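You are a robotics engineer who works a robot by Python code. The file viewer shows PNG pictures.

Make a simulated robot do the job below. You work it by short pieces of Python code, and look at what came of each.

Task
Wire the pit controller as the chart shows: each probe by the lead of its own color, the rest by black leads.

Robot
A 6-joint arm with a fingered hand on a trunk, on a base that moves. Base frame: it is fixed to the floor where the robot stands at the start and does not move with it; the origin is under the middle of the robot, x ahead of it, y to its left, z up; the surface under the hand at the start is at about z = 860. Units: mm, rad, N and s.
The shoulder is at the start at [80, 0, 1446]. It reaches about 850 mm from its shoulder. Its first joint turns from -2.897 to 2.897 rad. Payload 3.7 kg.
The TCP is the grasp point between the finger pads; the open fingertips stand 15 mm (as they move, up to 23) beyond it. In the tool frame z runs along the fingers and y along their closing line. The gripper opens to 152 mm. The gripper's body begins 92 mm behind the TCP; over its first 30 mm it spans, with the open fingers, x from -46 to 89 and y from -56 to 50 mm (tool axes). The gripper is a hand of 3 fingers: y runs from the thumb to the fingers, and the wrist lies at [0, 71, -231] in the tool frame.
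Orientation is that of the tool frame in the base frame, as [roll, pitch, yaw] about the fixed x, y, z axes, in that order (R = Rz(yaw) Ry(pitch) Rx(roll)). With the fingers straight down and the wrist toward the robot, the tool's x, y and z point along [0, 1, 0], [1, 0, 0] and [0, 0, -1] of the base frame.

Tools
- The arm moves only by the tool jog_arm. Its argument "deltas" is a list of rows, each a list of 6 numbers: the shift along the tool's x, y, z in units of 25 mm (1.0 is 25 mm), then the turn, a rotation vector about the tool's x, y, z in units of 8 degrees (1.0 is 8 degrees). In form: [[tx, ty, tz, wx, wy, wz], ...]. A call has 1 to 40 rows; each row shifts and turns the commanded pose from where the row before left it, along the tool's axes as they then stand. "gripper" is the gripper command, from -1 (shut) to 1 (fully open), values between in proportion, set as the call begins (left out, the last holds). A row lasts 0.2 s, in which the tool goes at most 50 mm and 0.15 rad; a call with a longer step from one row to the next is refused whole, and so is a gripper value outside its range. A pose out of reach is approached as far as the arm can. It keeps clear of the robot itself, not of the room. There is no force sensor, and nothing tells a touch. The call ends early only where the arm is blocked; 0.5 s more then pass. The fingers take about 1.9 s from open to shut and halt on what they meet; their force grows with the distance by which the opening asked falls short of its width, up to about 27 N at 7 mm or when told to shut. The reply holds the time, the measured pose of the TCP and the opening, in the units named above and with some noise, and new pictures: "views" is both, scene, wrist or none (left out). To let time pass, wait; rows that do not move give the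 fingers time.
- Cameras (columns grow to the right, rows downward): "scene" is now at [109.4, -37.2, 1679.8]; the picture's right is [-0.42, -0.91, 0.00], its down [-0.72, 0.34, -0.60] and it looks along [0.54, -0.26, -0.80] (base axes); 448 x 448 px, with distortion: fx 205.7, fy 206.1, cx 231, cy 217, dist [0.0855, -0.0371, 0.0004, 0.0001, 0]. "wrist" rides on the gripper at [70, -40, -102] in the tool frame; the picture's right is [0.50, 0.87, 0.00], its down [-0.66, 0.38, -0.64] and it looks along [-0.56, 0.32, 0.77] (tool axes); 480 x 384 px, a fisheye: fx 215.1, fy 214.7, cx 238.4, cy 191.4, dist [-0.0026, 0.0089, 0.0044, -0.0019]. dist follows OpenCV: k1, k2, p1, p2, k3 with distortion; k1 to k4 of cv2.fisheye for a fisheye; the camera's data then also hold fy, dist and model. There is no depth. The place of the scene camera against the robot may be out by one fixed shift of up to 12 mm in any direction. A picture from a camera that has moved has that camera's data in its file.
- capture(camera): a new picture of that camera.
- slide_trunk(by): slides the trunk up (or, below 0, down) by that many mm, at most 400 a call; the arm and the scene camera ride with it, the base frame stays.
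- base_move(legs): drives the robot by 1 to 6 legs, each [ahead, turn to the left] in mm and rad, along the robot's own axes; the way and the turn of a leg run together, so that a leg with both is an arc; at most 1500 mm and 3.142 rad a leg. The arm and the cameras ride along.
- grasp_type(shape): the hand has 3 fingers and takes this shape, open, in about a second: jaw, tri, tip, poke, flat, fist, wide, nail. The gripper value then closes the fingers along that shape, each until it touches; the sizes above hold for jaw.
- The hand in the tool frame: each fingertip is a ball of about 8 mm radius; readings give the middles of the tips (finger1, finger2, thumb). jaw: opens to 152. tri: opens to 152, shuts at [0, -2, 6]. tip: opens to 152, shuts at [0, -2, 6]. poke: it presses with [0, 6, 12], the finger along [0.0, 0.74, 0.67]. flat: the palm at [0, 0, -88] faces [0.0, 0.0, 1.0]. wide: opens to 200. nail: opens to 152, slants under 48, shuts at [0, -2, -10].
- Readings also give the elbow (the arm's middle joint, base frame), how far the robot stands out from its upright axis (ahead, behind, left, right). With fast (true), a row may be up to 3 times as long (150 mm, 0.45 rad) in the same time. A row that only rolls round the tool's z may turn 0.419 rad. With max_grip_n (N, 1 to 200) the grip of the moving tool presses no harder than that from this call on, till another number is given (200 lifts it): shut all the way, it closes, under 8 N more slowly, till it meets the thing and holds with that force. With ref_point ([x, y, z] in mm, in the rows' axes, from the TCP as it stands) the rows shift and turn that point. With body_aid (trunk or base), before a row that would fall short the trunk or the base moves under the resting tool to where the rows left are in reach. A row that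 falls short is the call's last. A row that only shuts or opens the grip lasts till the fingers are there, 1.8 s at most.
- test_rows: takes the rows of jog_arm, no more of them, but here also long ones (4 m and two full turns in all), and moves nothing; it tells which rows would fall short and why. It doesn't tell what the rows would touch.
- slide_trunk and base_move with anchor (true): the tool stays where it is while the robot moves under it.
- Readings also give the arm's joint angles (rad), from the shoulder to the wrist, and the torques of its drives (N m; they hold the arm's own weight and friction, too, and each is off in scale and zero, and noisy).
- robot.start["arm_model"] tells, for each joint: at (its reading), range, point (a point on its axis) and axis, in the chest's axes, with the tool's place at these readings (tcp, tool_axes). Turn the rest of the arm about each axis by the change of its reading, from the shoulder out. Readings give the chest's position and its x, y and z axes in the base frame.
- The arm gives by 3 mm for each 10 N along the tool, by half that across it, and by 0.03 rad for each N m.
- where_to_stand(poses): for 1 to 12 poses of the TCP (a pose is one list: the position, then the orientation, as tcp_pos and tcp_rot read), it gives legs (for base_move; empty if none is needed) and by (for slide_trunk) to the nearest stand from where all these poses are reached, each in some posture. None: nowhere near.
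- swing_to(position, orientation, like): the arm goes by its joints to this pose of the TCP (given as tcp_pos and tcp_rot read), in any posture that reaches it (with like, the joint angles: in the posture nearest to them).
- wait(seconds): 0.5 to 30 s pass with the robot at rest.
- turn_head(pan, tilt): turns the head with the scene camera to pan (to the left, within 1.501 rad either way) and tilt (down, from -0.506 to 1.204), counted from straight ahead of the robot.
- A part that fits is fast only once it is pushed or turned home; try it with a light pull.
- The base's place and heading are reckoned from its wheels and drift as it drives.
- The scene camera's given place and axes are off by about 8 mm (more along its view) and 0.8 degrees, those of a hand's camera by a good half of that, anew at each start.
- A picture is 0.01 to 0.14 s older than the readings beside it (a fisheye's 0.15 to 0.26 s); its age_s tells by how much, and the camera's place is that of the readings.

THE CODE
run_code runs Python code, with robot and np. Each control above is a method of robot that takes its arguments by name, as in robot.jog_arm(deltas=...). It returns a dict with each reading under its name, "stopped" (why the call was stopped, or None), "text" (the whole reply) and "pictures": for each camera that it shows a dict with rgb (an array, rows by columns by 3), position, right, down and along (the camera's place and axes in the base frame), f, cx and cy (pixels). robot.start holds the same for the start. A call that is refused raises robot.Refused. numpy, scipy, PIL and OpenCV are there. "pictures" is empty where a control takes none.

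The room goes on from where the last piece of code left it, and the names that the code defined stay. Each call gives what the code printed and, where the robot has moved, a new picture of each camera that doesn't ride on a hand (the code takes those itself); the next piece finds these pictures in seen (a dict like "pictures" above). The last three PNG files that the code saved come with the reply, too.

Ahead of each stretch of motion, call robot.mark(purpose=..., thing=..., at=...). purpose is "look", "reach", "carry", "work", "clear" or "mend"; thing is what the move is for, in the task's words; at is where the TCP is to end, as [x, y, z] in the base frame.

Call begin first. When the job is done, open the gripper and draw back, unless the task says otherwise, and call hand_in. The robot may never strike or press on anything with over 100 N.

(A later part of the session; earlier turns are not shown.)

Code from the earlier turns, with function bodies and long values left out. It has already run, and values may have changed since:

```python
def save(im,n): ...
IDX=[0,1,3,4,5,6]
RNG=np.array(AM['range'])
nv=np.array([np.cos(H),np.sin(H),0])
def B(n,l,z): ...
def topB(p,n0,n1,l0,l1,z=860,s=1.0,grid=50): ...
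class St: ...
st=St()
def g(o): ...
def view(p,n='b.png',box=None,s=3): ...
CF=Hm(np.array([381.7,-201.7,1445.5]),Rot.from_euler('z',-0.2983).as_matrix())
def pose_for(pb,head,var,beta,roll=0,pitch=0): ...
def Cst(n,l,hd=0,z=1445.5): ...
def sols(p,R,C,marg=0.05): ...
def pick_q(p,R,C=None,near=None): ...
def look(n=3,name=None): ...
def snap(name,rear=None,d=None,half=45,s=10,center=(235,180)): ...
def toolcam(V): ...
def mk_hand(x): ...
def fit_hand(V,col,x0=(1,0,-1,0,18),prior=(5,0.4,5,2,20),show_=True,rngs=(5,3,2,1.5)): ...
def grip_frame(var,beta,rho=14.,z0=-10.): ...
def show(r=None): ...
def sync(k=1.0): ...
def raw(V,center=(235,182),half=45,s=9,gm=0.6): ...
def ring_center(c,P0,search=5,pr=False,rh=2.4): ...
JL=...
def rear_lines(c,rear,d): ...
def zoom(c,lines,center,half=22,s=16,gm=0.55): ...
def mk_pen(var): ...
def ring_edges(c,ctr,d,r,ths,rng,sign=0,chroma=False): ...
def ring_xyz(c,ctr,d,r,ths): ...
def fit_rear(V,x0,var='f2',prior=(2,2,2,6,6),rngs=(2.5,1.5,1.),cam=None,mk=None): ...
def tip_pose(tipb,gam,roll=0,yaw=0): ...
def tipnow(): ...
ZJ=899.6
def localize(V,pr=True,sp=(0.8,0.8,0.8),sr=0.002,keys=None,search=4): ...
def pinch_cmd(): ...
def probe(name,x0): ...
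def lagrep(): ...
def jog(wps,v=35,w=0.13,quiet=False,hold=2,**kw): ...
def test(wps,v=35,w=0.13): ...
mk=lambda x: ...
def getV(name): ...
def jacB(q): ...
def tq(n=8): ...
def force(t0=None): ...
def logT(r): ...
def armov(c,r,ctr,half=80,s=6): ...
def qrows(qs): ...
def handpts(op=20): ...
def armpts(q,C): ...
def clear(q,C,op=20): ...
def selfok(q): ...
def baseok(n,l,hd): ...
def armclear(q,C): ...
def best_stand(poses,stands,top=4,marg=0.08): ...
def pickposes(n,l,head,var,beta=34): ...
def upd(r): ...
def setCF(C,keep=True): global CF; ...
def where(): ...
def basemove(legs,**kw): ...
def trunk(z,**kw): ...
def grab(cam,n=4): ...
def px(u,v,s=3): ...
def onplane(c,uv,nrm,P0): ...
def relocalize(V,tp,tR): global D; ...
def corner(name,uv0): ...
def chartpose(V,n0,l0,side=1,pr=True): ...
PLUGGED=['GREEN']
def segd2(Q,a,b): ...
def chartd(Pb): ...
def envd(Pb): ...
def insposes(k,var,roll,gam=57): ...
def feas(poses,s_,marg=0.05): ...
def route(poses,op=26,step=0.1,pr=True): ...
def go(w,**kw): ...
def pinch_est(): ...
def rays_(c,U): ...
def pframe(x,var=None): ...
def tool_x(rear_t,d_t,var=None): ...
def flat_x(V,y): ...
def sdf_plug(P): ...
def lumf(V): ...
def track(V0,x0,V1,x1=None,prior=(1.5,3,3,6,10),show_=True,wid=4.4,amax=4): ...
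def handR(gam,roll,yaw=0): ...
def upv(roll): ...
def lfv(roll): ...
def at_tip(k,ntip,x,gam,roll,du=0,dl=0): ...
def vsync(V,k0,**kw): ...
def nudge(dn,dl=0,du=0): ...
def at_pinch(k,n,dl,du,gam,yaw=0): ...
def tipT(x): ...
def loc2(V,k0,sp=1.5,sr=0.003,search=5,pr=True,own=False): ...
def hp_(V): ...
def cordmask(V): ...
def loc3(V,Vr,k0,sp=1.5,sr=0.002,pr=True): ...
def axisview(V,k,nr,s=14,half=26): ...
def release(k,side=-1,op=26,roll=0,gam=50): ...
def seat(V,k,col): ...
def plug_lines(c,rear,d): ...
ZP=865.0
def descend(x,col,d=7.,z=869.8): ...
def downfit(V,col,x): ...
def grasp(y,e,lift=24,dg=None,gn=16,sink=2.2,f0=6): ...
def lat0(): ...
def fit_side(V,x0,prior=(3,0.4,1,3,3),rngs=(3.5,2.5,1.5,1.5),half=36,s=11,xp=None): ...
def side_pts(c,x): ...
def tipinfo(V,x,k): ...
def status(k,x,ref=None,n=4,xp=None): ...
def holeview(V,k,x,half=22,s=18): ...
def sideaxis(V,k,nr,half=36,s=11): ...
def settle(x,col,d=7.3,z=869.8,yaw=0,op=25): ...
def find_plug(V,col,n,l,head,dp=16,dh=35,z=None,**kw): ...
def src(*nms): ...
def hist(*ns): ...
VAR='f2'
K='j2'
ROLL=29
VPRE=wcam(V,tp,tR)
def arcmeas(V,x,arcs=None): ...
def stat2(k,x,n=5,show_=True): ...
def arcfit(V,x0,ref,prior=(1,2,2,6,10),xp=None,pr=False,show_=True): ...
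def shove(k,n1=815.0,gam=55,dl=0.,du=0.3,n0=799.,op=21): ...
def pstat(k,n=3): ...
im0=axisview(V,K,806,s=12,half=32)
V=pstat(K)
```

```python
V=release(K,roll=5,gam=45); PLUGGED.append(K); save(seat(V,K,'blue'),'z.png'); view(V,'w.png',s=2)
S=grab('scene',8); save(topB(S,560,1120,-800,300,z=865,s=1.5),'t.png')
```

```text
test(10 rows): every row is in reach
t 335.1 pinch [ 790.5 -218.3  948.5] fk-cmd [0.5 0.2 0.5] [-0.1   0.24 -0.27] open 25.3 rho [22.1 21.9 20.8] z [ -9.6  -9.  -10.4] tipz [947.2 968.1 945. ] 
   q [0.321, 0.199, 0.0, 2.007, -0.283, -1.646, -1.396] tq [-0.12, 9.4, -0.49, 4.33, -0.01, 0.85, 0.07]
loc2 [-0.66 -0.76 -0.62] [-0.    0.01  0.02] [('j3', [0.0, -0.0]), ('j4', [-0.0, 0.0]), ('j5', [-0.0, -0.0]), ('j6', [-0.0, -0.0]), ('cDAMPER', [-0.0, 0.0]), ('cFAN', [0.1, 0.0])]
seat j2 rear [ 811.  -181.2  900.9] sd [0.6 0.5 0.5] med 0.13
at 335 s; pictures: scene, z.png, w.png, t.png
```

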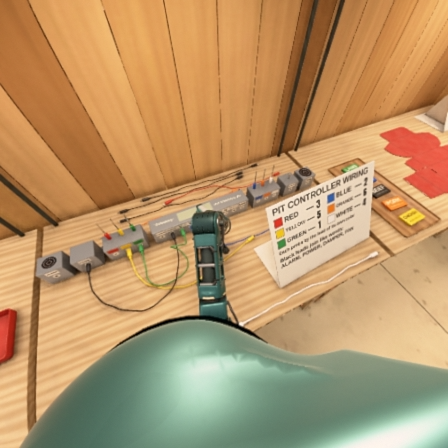

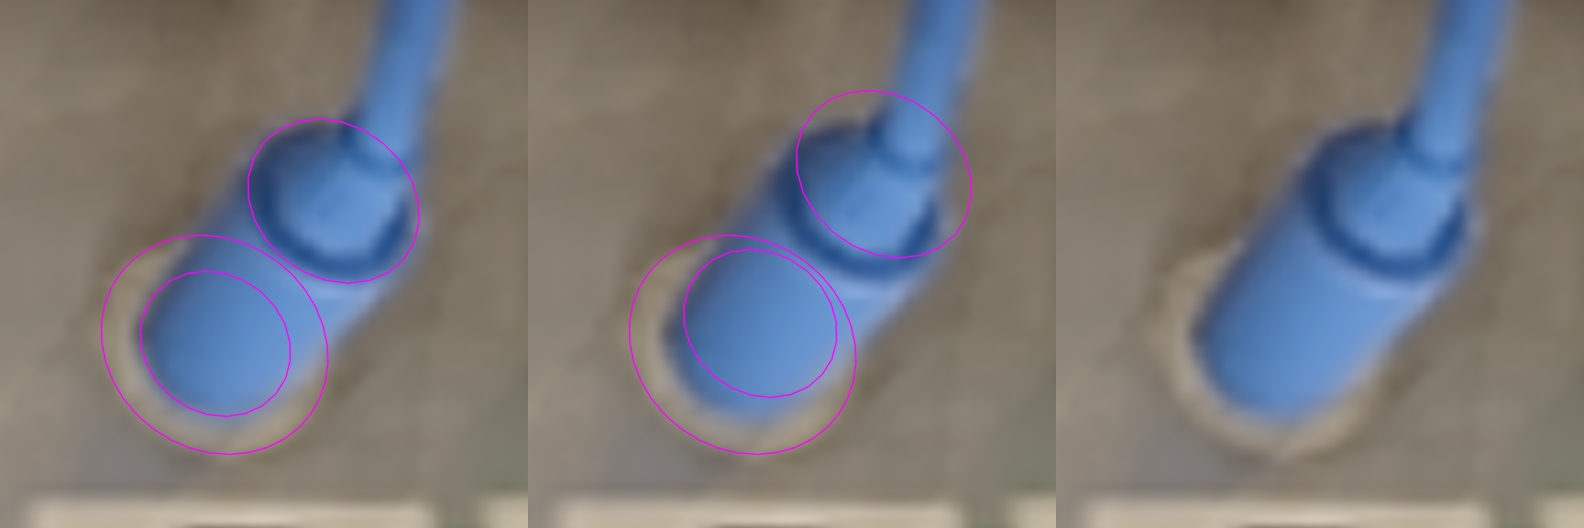

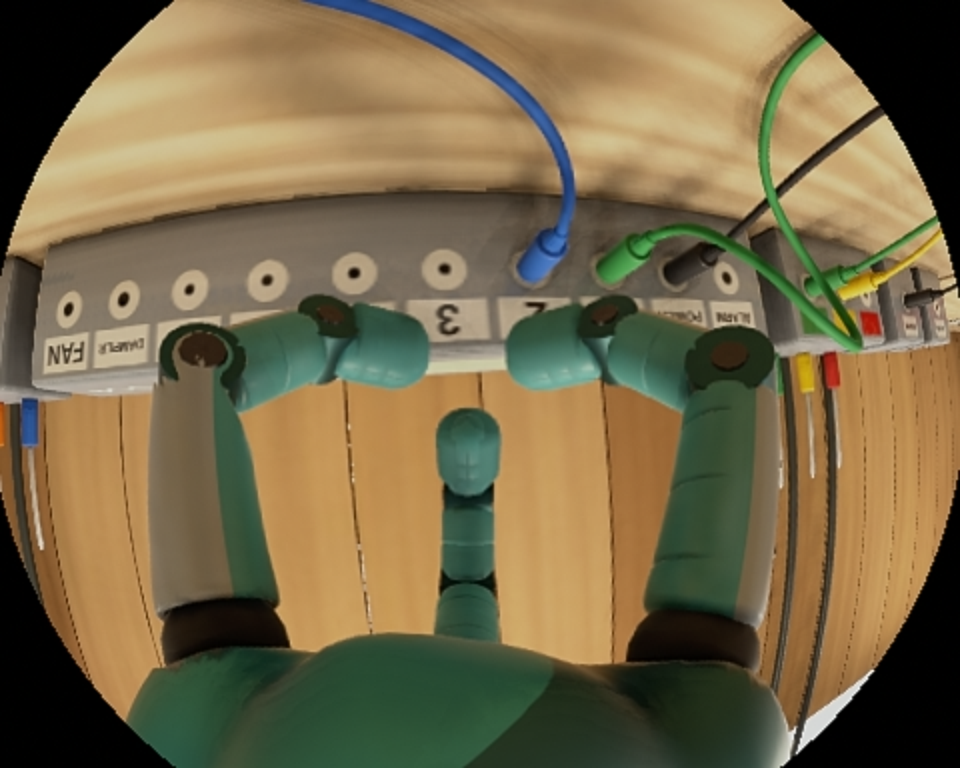

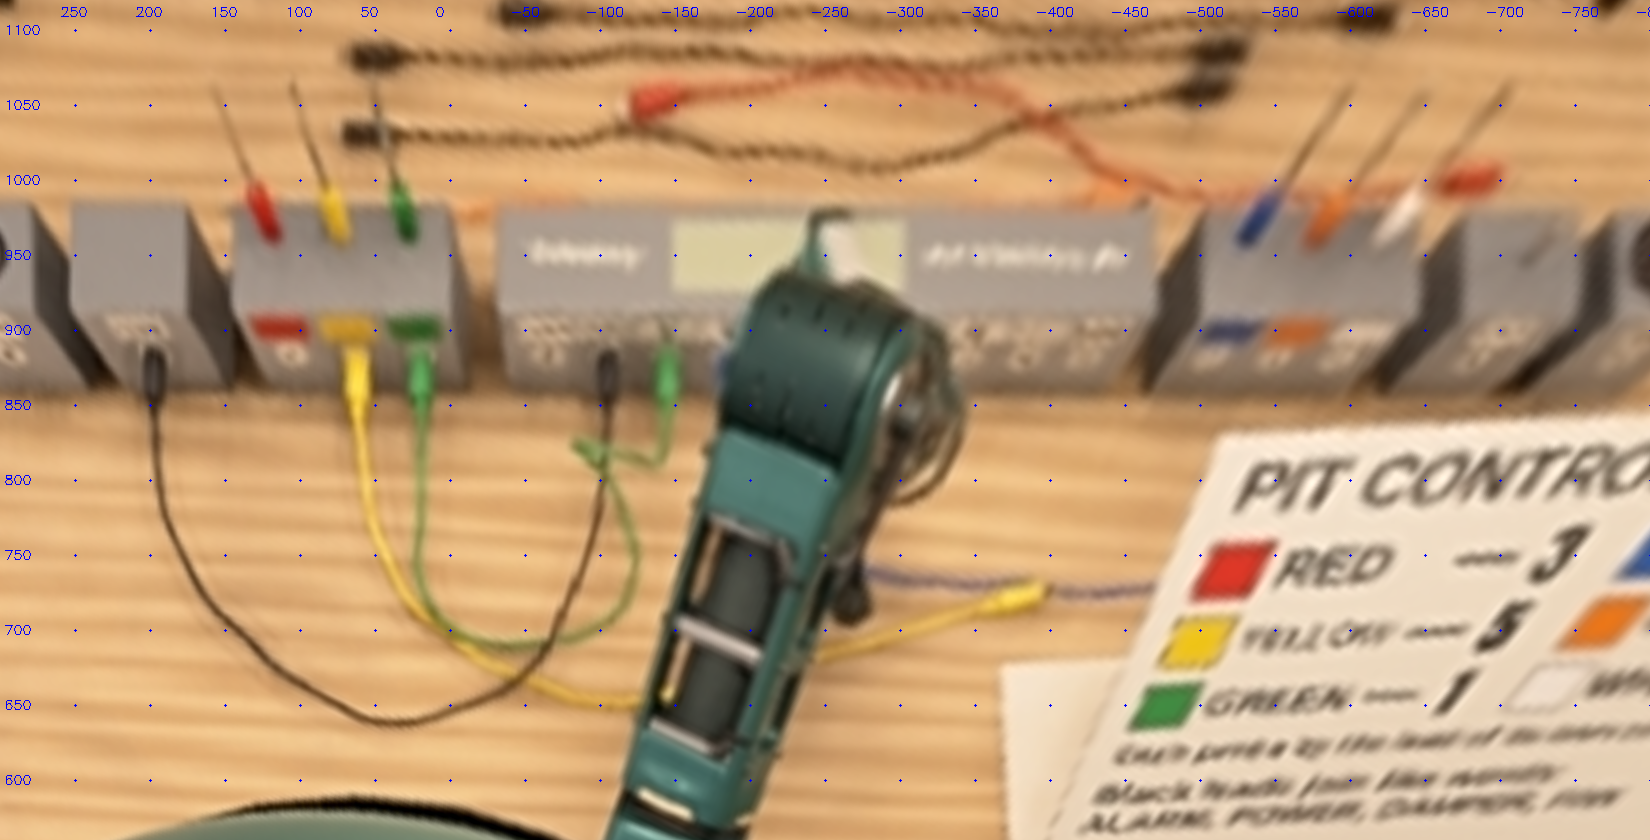

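```python
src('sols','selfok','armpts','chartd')
print(RNG)
for s_ in [(n,l,0,z) for n,l in((420,-87),(470,-87),(440,-170),(470,-170),(440,-250)) for z in(1290,1340,1400,1445)]:
    out=[]
    for var in('f1','f2','th'):
        a=feas(pickposes(978,-680,-90,var),s_)
        if a is not None: out.append((var,a[0][-1].round(2).tolist(),np.round(a[1:],2).tolist()))
    print(s_,out)
```

```text
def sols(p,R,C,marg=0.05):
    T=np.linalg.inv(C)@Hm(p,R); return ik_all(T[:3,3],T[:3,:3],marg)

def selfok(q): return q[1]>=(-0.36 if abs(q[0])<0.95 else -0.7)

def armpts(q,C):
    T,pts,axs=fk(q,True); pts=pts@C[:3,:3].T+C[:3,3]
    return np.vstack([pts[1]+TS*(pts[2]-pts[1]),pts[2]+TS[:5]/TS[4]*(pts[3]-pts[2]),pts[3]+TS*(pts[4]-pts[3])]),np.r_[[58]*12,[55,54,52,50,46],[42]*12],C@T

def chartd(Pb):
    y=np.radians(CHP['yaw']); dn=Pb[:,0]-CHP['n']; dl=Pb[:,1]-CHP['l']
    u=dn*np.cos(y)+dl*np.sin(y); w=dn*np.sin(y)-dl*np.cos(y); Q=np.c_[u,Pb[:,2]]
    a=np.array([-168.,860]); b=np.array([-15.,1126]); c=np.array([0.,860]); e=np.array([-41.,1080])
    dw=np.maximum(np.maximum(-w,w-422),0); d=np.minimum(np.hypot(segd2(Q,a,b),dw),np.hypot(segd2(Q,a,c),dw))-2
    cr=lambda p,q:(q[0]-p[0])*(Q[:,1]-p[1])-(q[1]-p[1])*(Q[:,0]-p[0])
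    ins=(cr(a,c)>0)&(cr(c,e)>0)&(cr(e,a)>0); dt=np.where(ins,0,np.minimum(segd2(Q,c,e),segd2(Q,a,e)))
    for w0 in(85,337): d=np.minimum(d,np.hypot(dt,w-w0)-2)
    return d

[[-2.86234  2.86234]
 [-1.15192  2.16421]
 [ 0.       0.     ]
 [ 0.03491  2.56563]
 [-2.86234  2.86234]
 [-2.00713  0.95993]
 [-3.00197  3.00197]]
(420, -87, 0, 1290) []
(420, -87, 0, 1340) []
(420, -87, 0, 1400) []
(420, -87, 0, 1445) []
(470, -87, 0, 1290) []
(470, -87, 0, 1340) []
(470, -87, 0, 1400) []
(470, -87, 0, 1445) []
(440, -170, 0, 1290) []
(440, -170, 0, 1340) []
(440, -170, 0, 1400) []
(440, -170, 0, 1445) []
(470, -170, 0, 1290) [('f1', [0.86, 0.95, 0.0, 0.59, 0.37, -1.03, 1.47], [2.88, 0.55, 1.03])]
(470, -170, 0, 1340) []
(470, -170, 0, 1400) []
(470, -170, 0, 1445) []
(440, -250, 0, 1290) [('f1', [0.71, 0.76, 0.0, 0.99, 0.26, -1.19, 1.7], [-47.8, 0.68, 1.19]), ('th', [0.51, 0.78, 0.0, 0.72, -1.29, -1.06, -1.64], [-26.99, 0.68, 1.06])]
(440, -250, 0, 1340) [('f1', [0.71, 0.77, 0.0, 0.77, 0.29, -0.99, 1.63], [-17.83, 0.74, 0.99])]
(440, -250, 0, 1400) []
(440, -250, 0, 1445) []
at 335 s; pictures: none, as the robot has not moved
```

```python
def rep(a): return None if a is None else (a[0][-1][IDX].round(2).tolist(),np.round(a[1:],2).tolist())
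for n in(340,380,420,450):
  for z in(1340,1400,1445):
    s_=(n,-87,-0.6,z); print(s_,'blk1',rep(feas(pickposes(1008,52,90,'f2'),s_)),'red',rep(feas(pickposes(1020,-138,95,'f2'),s_)))
print()
for n in(200,265,340,400):
  for z in(1340,1445):
    s_=(n,-87,-0.6,z); f=lambda a:None if a is None else np.round(a[1:],2).tolist()
    print(s_,'cAL f2',f(feas(insposes('cALARM','f2',-29),s_)),'f1',f(feas(insposes('cALARM','f1',-29),s_)),'AL f2',f(feas(insposes('ALARM','f2',0),s_)),'f1',f(feas(insposes('ALARM','f1',0),s_)),'RED f2',f(feas(insposes('RED','f2',-29),s_)),'f1',f(feas(insposes('RED','f1',-29),s_)),'j3 f2',f(feas(insposes('j3','f2',29),s_)),'f1',f(feas(insposes('j3','f1',29),s_)))
    print('      pickL',[f(feas(pickposes(560,l,h,'f2'),s_)) for l,h in((200,100),(200,125),(50,100))],'pickR',[f(feas(pickposes(560,l,h,'f1'),s_)) for l,h in((-150,-100),(-150,-125),(-260,-110))])
```

```text
(340, -87, -0.6, 1340) blk1 ([-0.11, 0.81, 0.7, 0.14, -0.9, -2.39], [24.39, 0.61, 0.9]) red None
(340, -87, -0.6, 1400) blk1 None red None
(340, -87, -0.6, 1445) blk1 None red None
(380, -87, -0.6, 1340) blk1 ([-0.12, 0.62, 1.07, 0.12, -1.08, -2.35], [18.26, 0.65, 1.08]) red ([0.27, 0.79, 0.74, 0.41, -1.05, -2.92], [99.3, 0.08, 1.05])
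(380, -87, -0.6, 1400) blk1 ([-0.12, 0.66, 0.77, 0.14, -0.82, -2.39], [27.81, 0.61, 0.82]) red None
(380, -87, -0.6, 1445) blk1 None red None
(420, -87, -0.6, 1340) blk1 ([-0.13, 0.47, 1.33, 0.1, -1.19, -2.33], [14.34, 0.67, 1.19]) red ([0.29, 0.61, 1.08, 0.39, -1.21, -2.87], [82.17, 0.13, 1.21])
(420, -87, -0.6, 1400) blk1 ([-0.13, 0.48, 1.09, 0.12, -0.96, -2.36], [22.83, 0.64, 0.96]) red None
(420, -87, -0.6, 1445) blk1 ([-0.13, 0.53, 0.83, 0.14, -0.75, -2.4], [29.73, 0.61, 0.75]) red None
(450, -87, -0.6, 1340) blk1 ([-0.13, 0.38, 1.48, 0.1, -1.25, -2.31], [12.58, 0.61, 1.25]) red ([0.31, 0.51, 1.27, 0.39, -1.29, -2.86], [67.47, 0.15, 1.29])
(450, -87, -0.6, 1400) blk1 ([-0.13, 0.37, 1.27, 0.11, -1.03, -2.34], [20.71, 0.66, 1.03]) red None
(450, -87, -0.6, 1445) blk1 ([-0.13, 0.4, 1.05, 0.12, -0.84, -2.37], [27.34, 0.64, 0.84]) red None

(200, -87, -0.6, 1340) cAL f2 [89.53, 0.35, 1.46] f1 [101.18, 0.34, 1.39] AL f2 None f1 [133.69, 0.86, 0.87] RED f2 [105.05, 0.15, 1.68] f1 [115.96, 0.43, 1.31] j3 f2 [71.57, 0.39, 1.34] f1 [-9.17, 0.18, 1.64]
      pickL [[102.47, 0.45, 1.39], [98.77, 0.46, 1.39], [112.0, 0.28, 1.42]] pickR [[112.26, 0.28, 1.49], None, [103.8, 0.36, 1.43]]
(200, -87, -0.6, 1445) cAL f2 [105.05, 0.51, 1.31] f1 [164.41, 0.72, 0.99] AL f2 None f1 None RED f2 None f1 [164.41, 0.81, 0.89] j3 f2 [71.57, 0.77, 0.93] f1 None
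      pickL [[171.79, 0.81, 1.0], [170.07, 0.46, 1.0], [172.07, 0.51, 1.02]] pickR [[172.1, 0.16, 1.11], None, [171.0, 0.42, 1.04]]
(265, -87, -0.6, 1340) cAL f2 [76.38, 0.25, 1.55] f1 [86.1, 0.27, 1.45] AL f2 [154.23, 0.11, 1.69] f1 [113.12, 0.76, 0.97] RED f2 None f1 [95.84, 0.33, 1.41] j3 f2 [71.58, 0.3, 1.42] f1 [-6.27, 0.06, 1.76]
      pickL [[94.3, 0.34, 1.43], [89.57, 0.42, 1.4], [117.45, 0.11, 1.37]] pickR [[118.08, 0.11, 1.47], None, [105.23, 0.18, 1.4]]
(265, -87, -0.6, 1445) cAL f2 [105.05, 0.41, 1.41] f1 [163.05, 0.66, 1.05] AL f2 None f1 [154.25, 0.87, 0.54] RED f2 None f1 [164.41, 0.71, 1.01] j3 f2 [71.58, 0.69, 1.02] f1 [-9.42, 0.23, 1.58]
      pickL [[166.61, 0.66, 1.04], [164.71, 0.62, 1.0], None] pickR [None, None, [173.44, 0.51, 1.0]]
(340, -87, -0.6, 1340) cAL f2 [70.84, 0.13, 1.67] f1 [79.03, 0.24, 1.46] AL f2 None f1 [97.14, 0.7, 1.05] RED f2 None f1 [82.49, 0.25, 1.48] j3 f2 [71.58, 0.24, 1.47] f1 None
      pickL [[80.48, 0.21, 1.49], [79.28, 0.26, 1.39], None] pickR [None, None, None]
(340, -87, -0.6, 1445) cAL f2 [105.05, 0.28, 1.54] f1 [161.5, 0.65, 1.06] AL f2 None f1 [154.24, 1.08, 0.64] RED f2 None f1 [162.69, 0.64, 1.09] j3 f2 [71.58, 0.64, 1.07] f1 [-6.6, 0.07, 1.76]
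      pickL [[166.82, 0.55, 1.12], [165.5, 0.59, 0.99], None] pickR [None, None, None]
(400, -87, -0.6, 1340) cAL f2 None f1 [83.97, 0.16, 1.42] AL f2 None f1 [87.87, 0.66, 1.09] RED f2 None f1 [79.01, 0.2, 1.52] j3 f2 [71.58, 0.21, 1.49] f1 None
      pickL [[81.32, 0.16, 1.59], [80.84, 0.17, 1.4], None] pickR [None, None, None]
(400, -87, -0.6, 1445) cAL f2 [105.05, 0.15, 1.67] f1 [164.41, 0.52, 1.02] AL f2 [154.23, 0.12, 1.67] f1 [154.23, 1.0, 0.7] RED f2 None f1 [160.78, 0.6, 1.13] j3 f2 [71.58, 0.62, 1.09] f1 None
      pickL [[169.06, 0.51, 1.23], [168.52, 0.52, 0.99], None] pickR [None, None, None]
at 335 s; pictures: none, as the robot has not moved
```

```python
VAR='f2'
def hp(n,l,z,hd,pitch=0,roll=0,beta=34): return pose_for((n,l,z),hd,VAR,beta,roll,pitch)
path=[(1008,52,895,90,0),(1000,130,1130,78,8),(985,200,1350,62,25),(950,250,1490,50,35),(830,290,1500,48,35),(700,320,1470,50,35),(700,300,1405,50,35),(715,170,1300,40,30),(730,30,1110,20,15),(770,-60,940,3,5)]
for s_ in [(n,-87,-0.6,z) for n in(370,400) for z in(1370,1400,1445)]:
    C=Cst(*s_); print(s_,'pick',rep(feas(pickposes(1008,52,90,'f2'),s_)),'cAL',rep(feas(insposes('cALARM','f2',-29),s_)))
    for p in path:
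        so=[q for q in sols(*hp(*p),C,0.03) if selfok(q)]
        print('    ',p,[q[IDX].round(2).tolist() for q in so])
    print('    pickR f1',[(h,rep(feas(pickposes(650,250,h,'f1'),s_)) is not None,rep(feas(pickposes(650,250,h,'f2'),s_)) is not None) for h in(30,60,90,110)])
```

```text
(370, -87, -0.6, 1370) pick ([-0.11, 0.67, 0.85, 0.13, -0.92, -2.38], [24.0, 0.62, 0.92]) cAL ([-0.64, -0.14, 1.77, -1.24, -1.7, -0.39], [91.02, 0.11, 1.7])
     (1008, 52, 895, 90, 0) [[-0.11, 0.66, 0.97, 0.12, -1.02, -2.36]]
     (1000, 130, 1130, 78, 8) [[-0.26, 0.81, 1.55, 0.0, -1.69, -1.94]]
     (985, 200, 1350, 62, 25) []
     (950, 250, 1490, 50, 35) []
     (830, 290, 1500, 48, 35) []
     (700, 320, 1470, 50, 35) []
     (700, 300, 1405, 50, 35) []
     (715, 170, 1300, 40, 30) []
     (730, 30, 1110, 20, 15) []
     (770, -60, 940, 3, 5) [[-0.39, -0.14, 2.28, -0.71, -1.97, -0.86]]
    pickR f1 [(30, True, False), (60, True, True), (90, False, True), (110, False, True)]
(370, -87, -0.6, 1400) pick ([-0.11, 0.72, 0.65, 0.15, -0.76, -2.41], [29.34, 0.59, 0.76]) cAL ([-0.64, -0.13, 1.64, -1.23, -1.66, -0.28], [105.05, 0.15, 1.66])
     (1008, 52, 895, 90, 0) [[-0.11, 0.68, 0.82, 0.13, -0.89, -2.38]]
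     (1000, 130, 1130, 78, 8) [[-0.26, 0.76, 1.53, 0.0, -1.62, -1.94]]
     (985, 200, 1350, 62, 25) [[-0.41, 1.06, 1.73, -0.13, -1.97, -1.52]]
     (950, 250, 1490, 50, 35) []
     (830, 290, 1500, 48, 35) []
     (700, 320, 1470, 50, 35) []
     (700, 300, 1405, 50, 35) []
     (715, 170, 1300, 40, 30) []
     (730, 30, 1110, 20, 15) []
     (770, -60, 940, 3, 5) [[-0.39, -0.17, 2.19, -0.68, -1.88, -0.77]]
    pickR f1 [(30, True, False), (60, True, True), (90, False, True), (110, False, True)]
(370, -87, -0.6, 1445) pick None cAL ([-0.64, -0.09, 1.43, -1.22, -1.6, -0.12], [105.05, 0.22, 1.6])
     (1008, 52, 895, 90, 0) [[-0.11, 0.91, 0.12, 0.25, -0.44, -2.52], [-0.11, 0.82, 0.35, 0.2, -0.56, -2.47]]
     (1000, 130, 1130, 78, 8) [[-0.26, 0.69, 1.48, 0.0, -1.5, -1.94]]
     (985, 200, 1350, 62, 25) [[-0.41, 0.95, 1.77, -0.13, -1.89, -1.5]]
     (950, 250, 1490, 50, 35) []
     (830, 290, 1500, 48, 35) []
     (700, 320, 1470, 50, 35) []
     (700, 300, 1405, 50, 35) []
     (715, 170, 1300, 40, 30) []
     (730, 30, 1110, 20, 15) []
     (770, -60, 940, 3, 5) [[-0.39, -0.2, 2.04, -0.66, -1.74, -0.66]]
    pickR f1 [(30, True, False), (60, True, True), (90, False, True), (110, False, True)]
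(400, -87, -0.6, 1370) pick ([-0.12, 0.54, 1.09, 0.12, -1.03, -2.36], [20.4, 0.65, 1.03]) cAL None
     (1008, 52, 895, 90, 0) [[-0.12, 0.54, 1.19, 0.11, -1.12, -2.34]]
     (1000, 130, 1130, 78, 8) [[-0.27, 0.75, 1.7, -0.01, -1.78, -1.93]]
     (985, 200, 1350, 62, 25) []
     (950, 250, 1490, 50, 35) []
     (830, 290, 1500, 48, 35) []
     (700, 320, 1470, 50, 35) []
     (700, 300, 1405, 50, 35) []
     (715, 170, 1300, 40, 30) []
     (730, 30, 1110, 20, 15) []
     (770, -60, 940, 3, 5) []
    pickR f1 [(30, True, False), (60, True, True), (90, False, True), (110, False, True)]
(400, -87, -0.6, 1400) pick ([-0.12, 0.56, 0.95, 0.13, -0.9, -2.37], [24.87, 0.63, 0.9]) cAL ([-0.72, -0.2, 1.71, -1.22, -1.73, -0.25], [105.05, 0.08, 1.73])
     (1008, 52, 895, 90, 0) [[-0.12, 0.54, 1.07, 0.12, -1.0, -2.36]]
     (1000, 130, 1130, 78, 8) [[-0.27, 0.69, 1.68, -0.01, -1.7, -1.93]]
     (985, 200, 1350, 62, 25) []
     (950, 250, 1490, 50, 35) []
     (830, 290, 1500, 48, 35) []
     (700, 320, 1470, 50, 35) []
     (700, 300, 1405, 50, 35) []
     (715, 170, 1300, 40, 30) []
     (730, 30, 1110, 20, 15) []
     (770, -60, 940, 3, 5) [[-0.44, -0.26, 2.26, -0.69, -1.9, -0.72]]
    pickR f1 [(30, True, False), (60, True, True), (90, False, True), (110, False, True)]
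(400, -87, -0.6, 1445) pick ([-0.12, 0.64, 0.62, 0.17, -0.65, -2.43], [32.22, 0.58, 0.65]) cAL ([-0.72, -0.16, 1.5, -1.2, -1.67, -0.09], [105.05, 0.15, 1.67])
     (1008, 52, 895, 90, 0) [[-0.12, 0.58, 0.82, 0.14, -0.8, -2.39]]
     (1000, 130, 1130, 78, 8) [[-0.27, 0.61, 1.63, -0.01, -1.58, -1.92]]
     (985, 200, 1350, 62, 25) []
     (950, 250, 1490, 50, 35) []
     (830, 290, 1500, 48, 35) []
     (700, 320, 1470, 50, 35) []
     (700, 300, 1405, 50, 35) []
     (715, 170, 1300, 40, 30) []
     (730, 30, 1110, 20, 15) []
     (770, -60, 940, 3, 5) [[-0.44, -0.29, 2.11, -0.66, -1.76, -0.61]]
    pickR f1 [(30, True, False), (60, True, True), (90, False, True), (110, False, True)]
at 335 s; pictures: none, as the robot has not moved
```

```python
print(robot.start['text'][:900])
s_=(380,-87,-0.6,1400); C=Cst(*s_)
for p in [(1000,130,1130),(985,200,1350),(950,250,1490),(830,290,1500),(700,320,1470),(700,300,1405),(715,170,1300),(740,40,1110),(775,-60,940)]:
    az=np.degrees(np.arctan2(p[1]+87,p[0]-380)); out=[]
    for dh in(0,15,30):
        ok=[pt for pt in range(0,91,10) if [q for q in sols(*hp(*p,az+dh,pt),C,0.08) if selfok(q)]]
        out.append((round(az+dh),ok[:1]+ok[-1:]))
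    print(p,out)
```

```text
clock: 0.0
tcp_pos: [535.7, -44.4, 922.6]
tcp_rot: [3.141, 0.0, 1.57]
opening: 152.2
shape: jaw
fingertips: [[73.9, 42.3, 5.4], [-73.7, 41.0, 5.9], [-0.1, -84.2, 6.2]]
joint angles: [0.082, 0.874, 0.0, 0.44, -0.059, -2.011, -0.089]
joint torques: [-0.23, 15.61, -0.5, 3.6, 0.04, -0.48, -0.03]
elbow: [361.9, -25.2, 1252.1]
trunk travel left (down, up): [-806.0, 34.0]
robot x, y, heading: [2.7, -2.5, -0.003]
stands out: [660.0, 268.0, 304.0, 304.0]
chest position: [0.2, 0.5, 1446.2]
chest axes: [[1.0, 0.0, 0.0], [0.0, 1.0, 0.0], [0.0, 0.0, 1.0]]
head pan, tilt: [-0.438, 0.925]
(1000, 130, 1130) [(19, [20, 90]), (34, [10, 90]), (49, [0, 90])]
(985, 200, 1350) [(25, [40, 90]), (40, [40, 90]), (55, [40, 90])]
(950, 250, 1490) [(31, [50, 90]), (46, [60, 90]), (61, [50, 90])]
(830, 290, 1500) [(40, [60, 90]), (55, [70, 90]), (70, [70, 90])]
(700, 320, 1470) [(52, [70, 90]), (67, []), (82, [])]
(700, 300, 1405) [(50, [90, 90]), (65, []), (80, [])]
(715, 170, 1300) [(37, []), (52, []), (67, [])]
(740, 40, 1110) [(19, [60, 90]), (34, []), (49, [])]
(775, -60, 940) [(4, [10, 90]), (19, [0, 90]), (34, [0, 90])]
at 335 s; pictures: none, as the robot has not moved
```

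```python
for s_ in((240,-87,-0.6,1370),(200,-87,-0.6,1370)):
  C=Cst(*s_); print(s_,'cAL',rep(feas(insposes('cALARM','f2',-29),s_)),'AL',rep(feas(insposes('ALARM','f1',0),s_)),'RED',rep(feas(insposes('RED','f1',-29),s_)),'j3',rep(feas(insposes('j3','f2',29),s_)))
  for p in [(830,290,1500),(700,320,1470),(700,300,1405),(715,170,1300),(740,40,1110),(775,-60,940)]:
    az=np.degrees(np.arctan2(p[1]+87,p[0]-s_[0])); out=[]
    for dh in(0,15,30):
        ok=[pt for pt in range(0,91,10) if [q for q in sols(*hp(*p,az+dh,pt),C,0.08) if selfok(q)]]
        out.append((round(az+dh),ok[:1]+ok[-1:]))
    print('  ',p,out)
  print('    pickR f1',[(h,rep(feas(pickposes(650,250,h,'f1'),s_)) is not None,rep(feas(pickposes(650,250,h,'f2'),s_)) is not None) for h in(30,45,60,75,90,110)])
for n in(370,400,430):
    s_=(n,-87,-0.6,1370); print(s_,rep(feas(pickposes(1008,52,90,'f2'),s_)),[rep(feas(pickposes(nn,-138,h,'f2'),s_)) for nn,h in((1028,95),(1005,88))])
```

```text
(240, -87, -0.6, 1370) cAL ([-0.43, 0.2, 1.38, -1.23, -1.48, -0.41], [101.08, 0.33, 1.48]) AL ([-0.73, 0.44, 1.19, 0.15, -0.83, 1.4], [140.07, 0.9, 0.83]) RED ([-0.55, 0.26, 1.5, -0.11, -1.27, 1.15], [125.71, 0.47, 1.27]) j3 ([0.42, 0.2, 1.6, 0.06, -1.28, -1.04], [71.58, 0.44, 1.28])
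   (830, 290, 1500) [(33, [50, 90]), (48, [50, 90]), (63, [10, 90])]
   (700, 320, 1470) [(42, [60, 90]), (57, [60, 90]), (72, [60, 90])]
   (700, 300, 1405) [(40, [60, 90]), (55, [60, 90]), (70, [60, 90])]
   (715, 170, 1300) [(28, [70, 90]), (43, [80, 90]), (58, [80, 90])]
   (740, 40, 1110) [(14, [30, 90]), (29, [30, 90]), (44, [30, 90])]
   (775, -60, 940) [(3, [0, 90]), (18, [0, 90]), (33, [0, 90])]
    pickR f1 [(30, True, False), (45, True, True), (60, True, True), (75, False, True), (90, False, True), (110, False, True)]
(200, -87, -0.6, 1370) cAL ([-0.39, 0.32, 1.2, -1.24, -1.42, -0.37], [105.05, 0.39, 1.42]) AL ([-0.67, 0.56, 0.98, 0.22, -0.75, 1.3], [154.25, 0.94, 0.75]) RED ([-0.5, 0.37, 1.34, -0.09, -1.2, 1.11], [135.91, 0.53, 1.2]) j3 ([0.38, 0.31, 1.44, 0.04, -1.23, -1.0], [71.57, 0.5, 1.23])
   (830, 290, 1500) [(31, [20, 90]), (46, [20, 90]), (61, [20, 90])]
   (700, 320, 1470) [(39, [60, 90]), (54, [60, 90]), (69, [60, 90])]
   (700, 300, 1405) [(38, [50, 90]), (53, [60, 90]), (68, [60, 90])]
   (715, 170, 1300) [(27, [50, 90]), (42, [50, 90]), (57, [50, 90])]
   (740, 40, 1110) [(13, [30, 90]), (28, [30, 90]), (43, [20, 90])]
   (775, -60, 940) [(3, [0, 90]), (18, [0, 90]), (33, [0, 90])]
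    pickR f1 [(30, True, True), (45, True, True), (60, True, True), (75, False, True), (90, False, True), (110, False, True)]
(370, -87, -0.6, 1370) ([-0.11, 0.67, 0.85, 0.13, -0.92, -2.38], [24.0, 0.62, 0.92]) [None, ([0.26, 0.72, 0.75, 0.36, -0.95, -2.8], [103.37, 0.2, 0.95])]
(400, -87, -0.6, 1370) ([-0.12, 0.54, 1.09, 0.12, -1.03, -2.36], [20.4, 0.65, 1.03]) [None, ([0.28, 0.59, 1.01, 0.34, -1.08, -2.77], [97.55, 0.23, 1.08])]
(430, -87, -0.6, 1370) ([-0.13, 0.44, 1.28, 0.11, -1.1, -2.34], [17.89, 0.67, 1.1]) [([0.29, 0.61, 0.97, 0.41, -1.11, -2.92], [91.3, 0.08, 1.11]), ([0.3, 0.48, 1.21, 0.34, -1.16, -2.76], [87.96, 0.24, 1.16])]
at 335 s; pictures: none, as the robot has not moved
```

```python
VAR='f2'; TIPL=37.5; ROLL=0
adv=90
mid=hp(905,-130,1035,70)
w,cl=route([hp(820,-200,1000,30),mid])
Cs=CF.copy(); C2=Cst(265.4+adv,-87.2,-0.6,1340)
for p in[(995,-130,1035,70),(1003,-30,985,85),(1006,42,908,90),(1006,50,870,90)]:
    q=pick_q(*hp(*p),C=C2); print(p,q[IDX].round(2),clear(q,C2,22))
```

```text
rows 11 qend [ 0.21  0.73  0.    1.49  0.09 -1.61 -2.27] {'table': 83, 'wall': 153, 'boxes': 36, 'probes': 98, 'chart': 111, 'plugs': 49} selfok True
(995, -130, 1035, 70) [ 0.21  0.73  1.49  0.09 -1.61 -2.27] {'table': 164, 'wall': 64, 'boxes': 100, 'probes': 139, 'chart': 166, 'plugs': 118}
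(1003, -30, 985, 85) [ 0.04  0.71  1.32  0.14 -1.43 -2.37] {'table': 114, 'wall': 43, 'boxes': 64, 'probes': 73, 'chart': 207, 'plugs': 79}
(1006, 42, 908, 90) [-0.09  0.7   1.05  0.13 -1.14 -2.37] {'table': 37, 'wall': 36, 'boxes': 34, 'probes': 47, 'chart': 235, 'plugs': -2}
(1006, 50, 870, 90) [-0.11  0.71  0.89  0.13 -0.99 -2.38] {'table': -1, 'wall': 36, 'boxes': 34, 'probes': 22, 'chart': 238, 'plugs': -8}
at 335 s; pictures: none, as the robot has not moved
```

```python
_envd=envd
def envd(Pb):
    o=_envd(Pb); o['plugs']=np.hypot(o['plugs'],np.maximum(Pb[:,0]-839,0)); return o
pre=hp(1006,42,908,90)
robot.mark(purpose='reach',thing='left plug of the nearest black lead',at=list(map(float,pre[0])))
go(w,hold=0); basemove([[adv,0]])
w,cl=route([hp(1003,-20,975,86),pre],op=22)
if min(cl.values())>15:
    go(w,hold=3,gripper=g(22))
    V=look(5,'k1L'); view(V,'w.png',s=2); save(topB(V,920,1108,-60,200,z=863,s=4,grid=25),'t.png')
    x=find_plug(V,'black',1008,45,90,dp=16,dh=20,z=ZP)
```

```text
test(11 rows): every row is in reach
t 337.7 pinch [ 906.1 -129.1 1033.6] fk-cmd [ 1.   0.9 -1.5] [-0.25  0.46  0.29] open 25.3 rho [22.1 21.9 20.8] z [ -9.6  -9.  -10.4] tipz [1031.2 1048.7 1032. ] 
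   q [0.204, 0.742, 0.0, 1.471, 0.084, -1.607, -2.278] tq [-0.18, 14.8, -0.75, 4.9, 0.17, 0.75, 0.0]
base [ 354.1  -87.5 1340. ] hd -0.5
t 339.3 pinch [ 995.9 -129.6 1033.6] fk-cmd [ 2.2  0.8 -1.4] [-0.18  0.34 -0.05] open 25.3 rho [22.1 21.9 20.8] z [ -9.6  -9.  -10.4] tipz [1031.2 1048.8 1032.1] 
   q [0.204, 0.74, 0.0, 1.477, 0.082, -1.607, -2.272] tq [-0.2, 15.71, -0.92, 4.34, 0.17, 0.75, -0.06]
rows 7 qend [-0.09  0.71  0.    1.04  0.13 -1.14 -2.37] {'table': 37, 'wall': 35, 'boxes': 34, 'probes': 47, 'chart': 178, 'plugs': 102} selfok True
test(7 rows): every row is in reach
t 341.6 pinch [1007.4   42.9  906.8] fk-cmd [ 1.4  0.9 -1.3] [-0.17  0.25 -0.06] open 22.5 rho [19.9 19.3 18.5] z [-10.1  -9.6 -10.3] tipz [905.2 921.  905.9] 
   q [-0.093, 0.721, 0.0, 1.009, 0.124, -1.129, -2.37] tq [-0.09, 16.3, -0.73, 4.77, 0.16, 0.72, 0.06]
coarse [   0.61 1007.     48.5    94.  ]
plug black rear n,l,head,z [1006.3   40.3   90.7  865. ] sd [0.17 0.31 0.65 0.01] med 0.30 [34]
at 342 s; pictures: scene, w.png, t.png, fit.png
```

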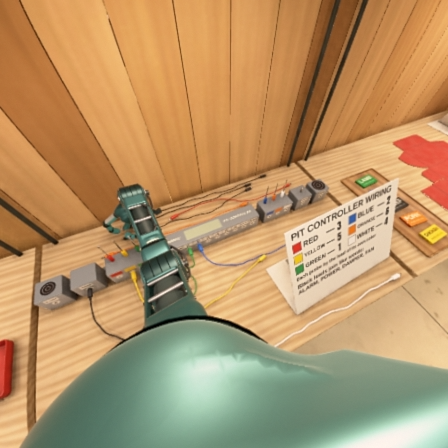

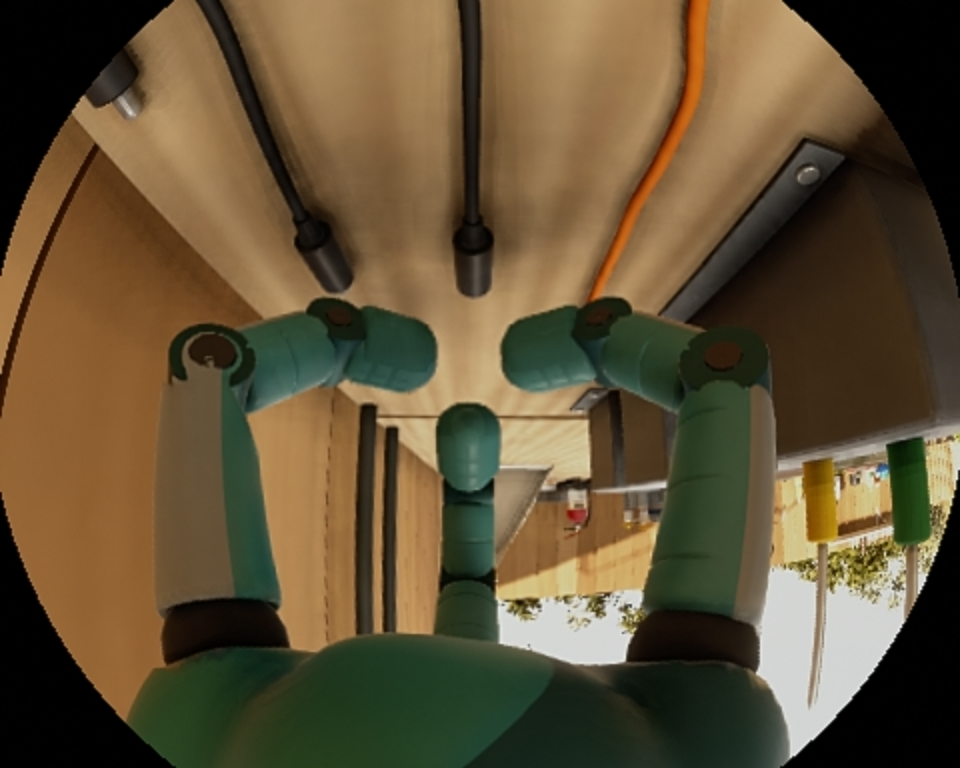

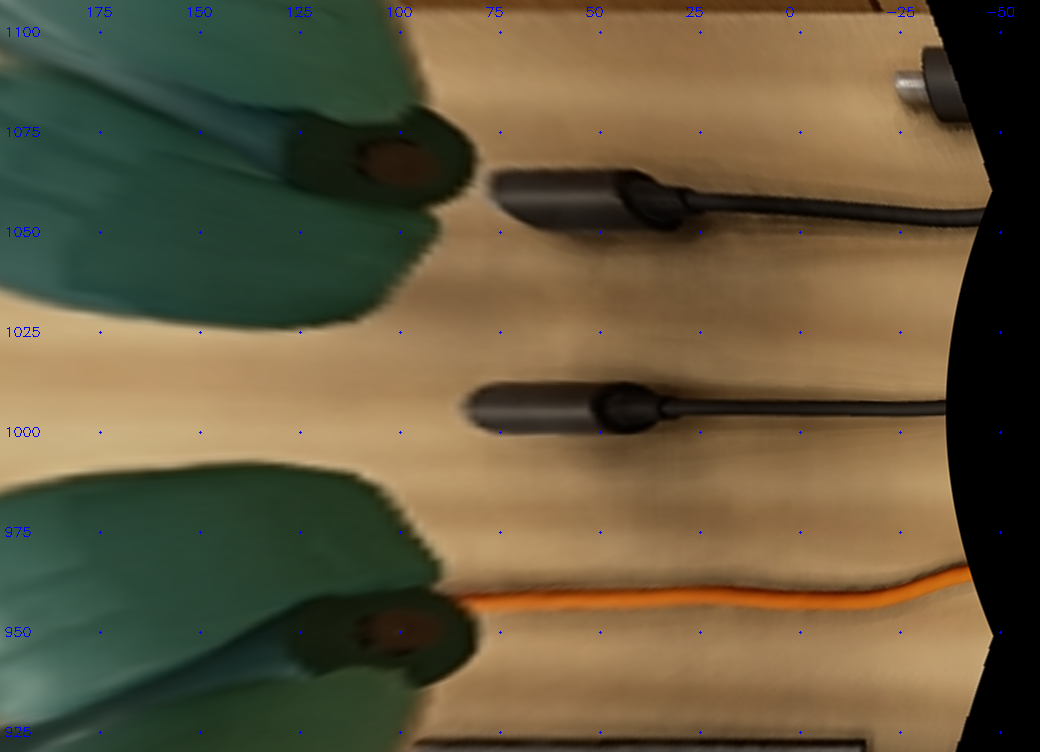

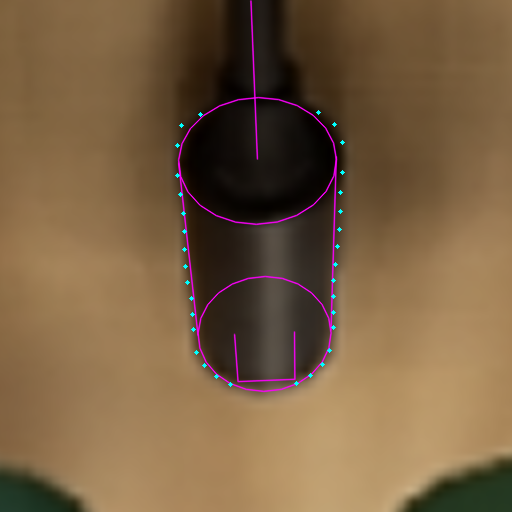

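```python
Vd,y,e=descend(x,'black',d=6.5); view(Vd,'w.png',s=2)
if np.abs(e-[7.3,0]).max()<3 and abs(y[2]-x[2])<4 and pinch_est()[2]<873:
    REF=(Vd,flat_x(Vd,y)); V=grasp(y,e,dg=7.5,sink=2.0)
    xt,im=track(REF[0],REF[1],V); save(im,'fit2.png')
```

```text
ik err 0.0001 margins [2.76 1.44 0.83 2.72 0.96 0.6 ] maxstep 0.07 qend [-0.1   0.72  0.    0.86  0.14 -0.98 -2.4 ] {'table': -2, 'wall': 34, 'boxes': 34, 'probes': 25, 'chart': 237, 'plugs': 101}
t 343.3 pinch [1005.9   46.3  871.9] fk-cmd [-0.3 -0.5  2.1] [0.18 0.19 0.02] open 22.0 rho [19.9 19.3 18.5] z [-10.1  -9.6 -10.3] tipz [870.3 886.3 871. ] 
   q [-0.096, 0.728, 0.0, 0.862, 0.147, -0.99, -2.403] tq [0.03, 14.56, -0.64, 4.18, -0.06, 0.73, -0.09]
plug black rear n,l,head,z [1005.    39.3   89.8  865.3] sd [0.15 0.37 0.4  0.01] med 0.20 [36]
pinch ahead of rear 7.0, left -0.9
closed 12.2 [ 13.5   7.9 -10.2  -7.1   3.6 -12.1   0.1 -16.2 -10. ] [1005.8   47.   870.6]
lifted 11.9
t 346.6 pinch [1004.4   46.6  893.3] fk-cmd [-0.9 -0.7 -0.4] [ 0.25  0.18 -0.03] open 10.9 rho [15.6  6.4 16.2] z [-10.2 -14.4 -10. ] tipz [893.1 904.4 892.6] 
   q [-0.096, 0.712, 0.0, 0.974, 0.141, -1.084, -2.388] tq [-0.52, 15.78, -0.78, 4.97, 0.27, 0.68, 0.03]
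track [-4.93  0.34 -6.66 -1.16 33.37] ncc [0.88 0.84] tip(tool) [-17.45   9.5   15.67]
at 347 s; pictures: scene, fit.png, w.png, fit2.png
```

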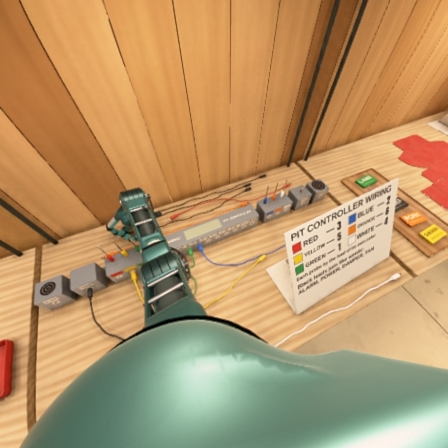

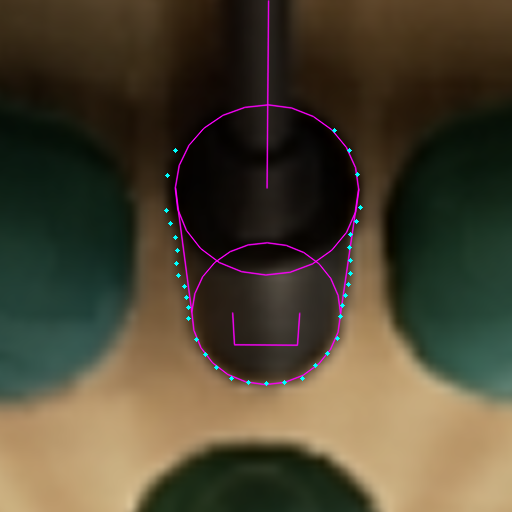

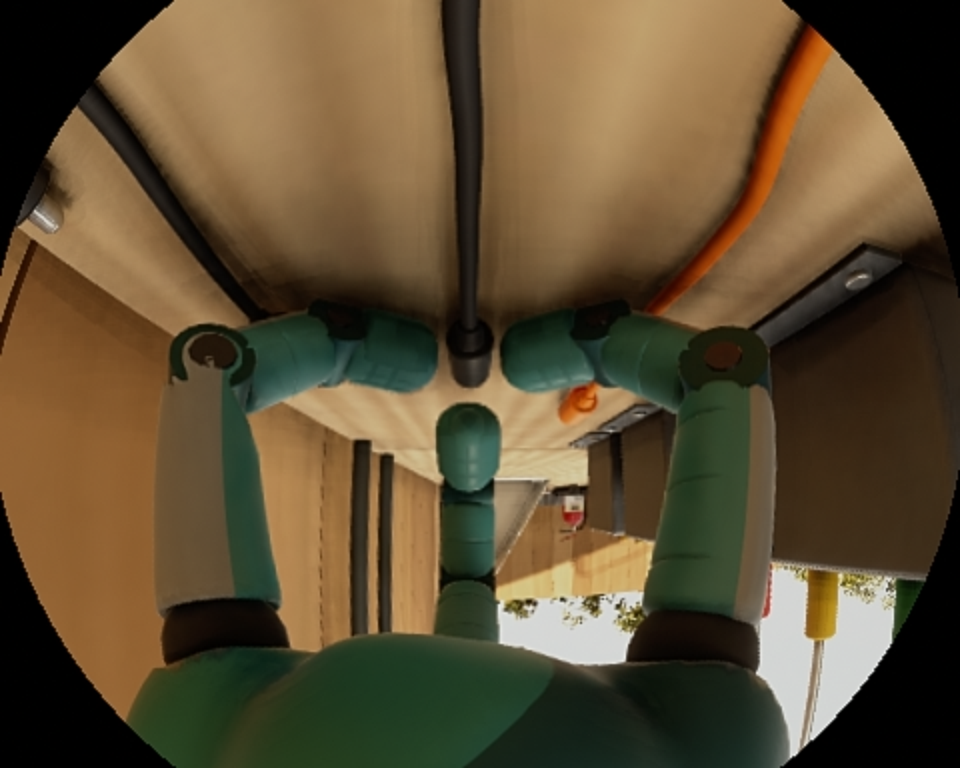

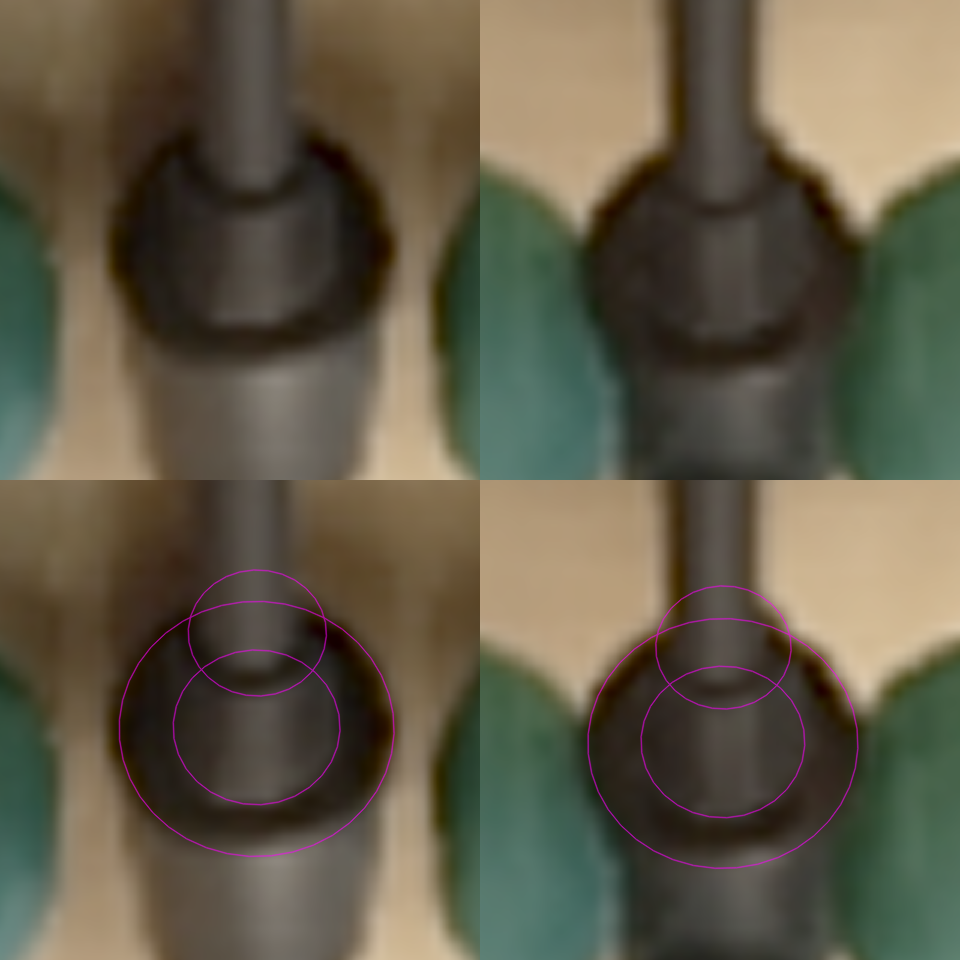

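```python
xt=np.array([-7,0.3,-6.0,-1,33.5])
x0,im=arcfit(V,xt,REF); xt=x0
w,cl=route([hp(1003,100,960,85,3),hp(995,170,1080,72,14)],op=10)
w=[(p,R,30) for p,R,_ in w]
robot.mark(purpose='carry',thing='black lead over the boxes to the ALARM jack of the controller',at=list(map(float,at_tip('cALARM',829,xt,44,-29)[0])))
if min(cl.values())>12:
    go(w,hold=2)
    V=look(5,'lift1'); xt,im=arcfit(V,xt,REF); save(im,'fit2.png'); view(V,'w.png',s=2)
    S=grab('scene',8); save(topB(S,900,1140,-750,300,z=865,s=1.6),'t.png')
```

```text
arcfit [-6.78  0.08 -6.09 -2.15 33.88] sd [0.94 0.11 0.3  0.76 0.54]
rows 7 qend [-0.32  0.76  0.    1.51 -0.04 -1.55 -1.75] {'table': 46, 'wall': 41, 'boxes': 37, 'probes': 41, 'chart': 243, 'plugs': 108} selfok True
test(11 rows): every row is in reach
t 349.3 pinch [ 994.6  169.8 1080.1] fk-cmd [-0.4 -0.2  0.1] [-0.17  0.07  0.12] open 10.6 rho [15.6  6.1 16.2] z [-10.2 -14.4 -10. ] tipz [1079.7 1092.8 1079.2] 
   q [-0.319, 0.766, 0.0, 1.503, -0.038, -1.552, -1.752] tq [0.49, 15.95, -0.27, 4.95, 0.19, 0.82, 0.08]
arcfit [-6.94  0.3  -6.27  0.4  33.81] sd [0.95 0.09 0.31 0.57 0.64]
at 349 s; pictures: scene, fit2.png, w.png, t.png
```

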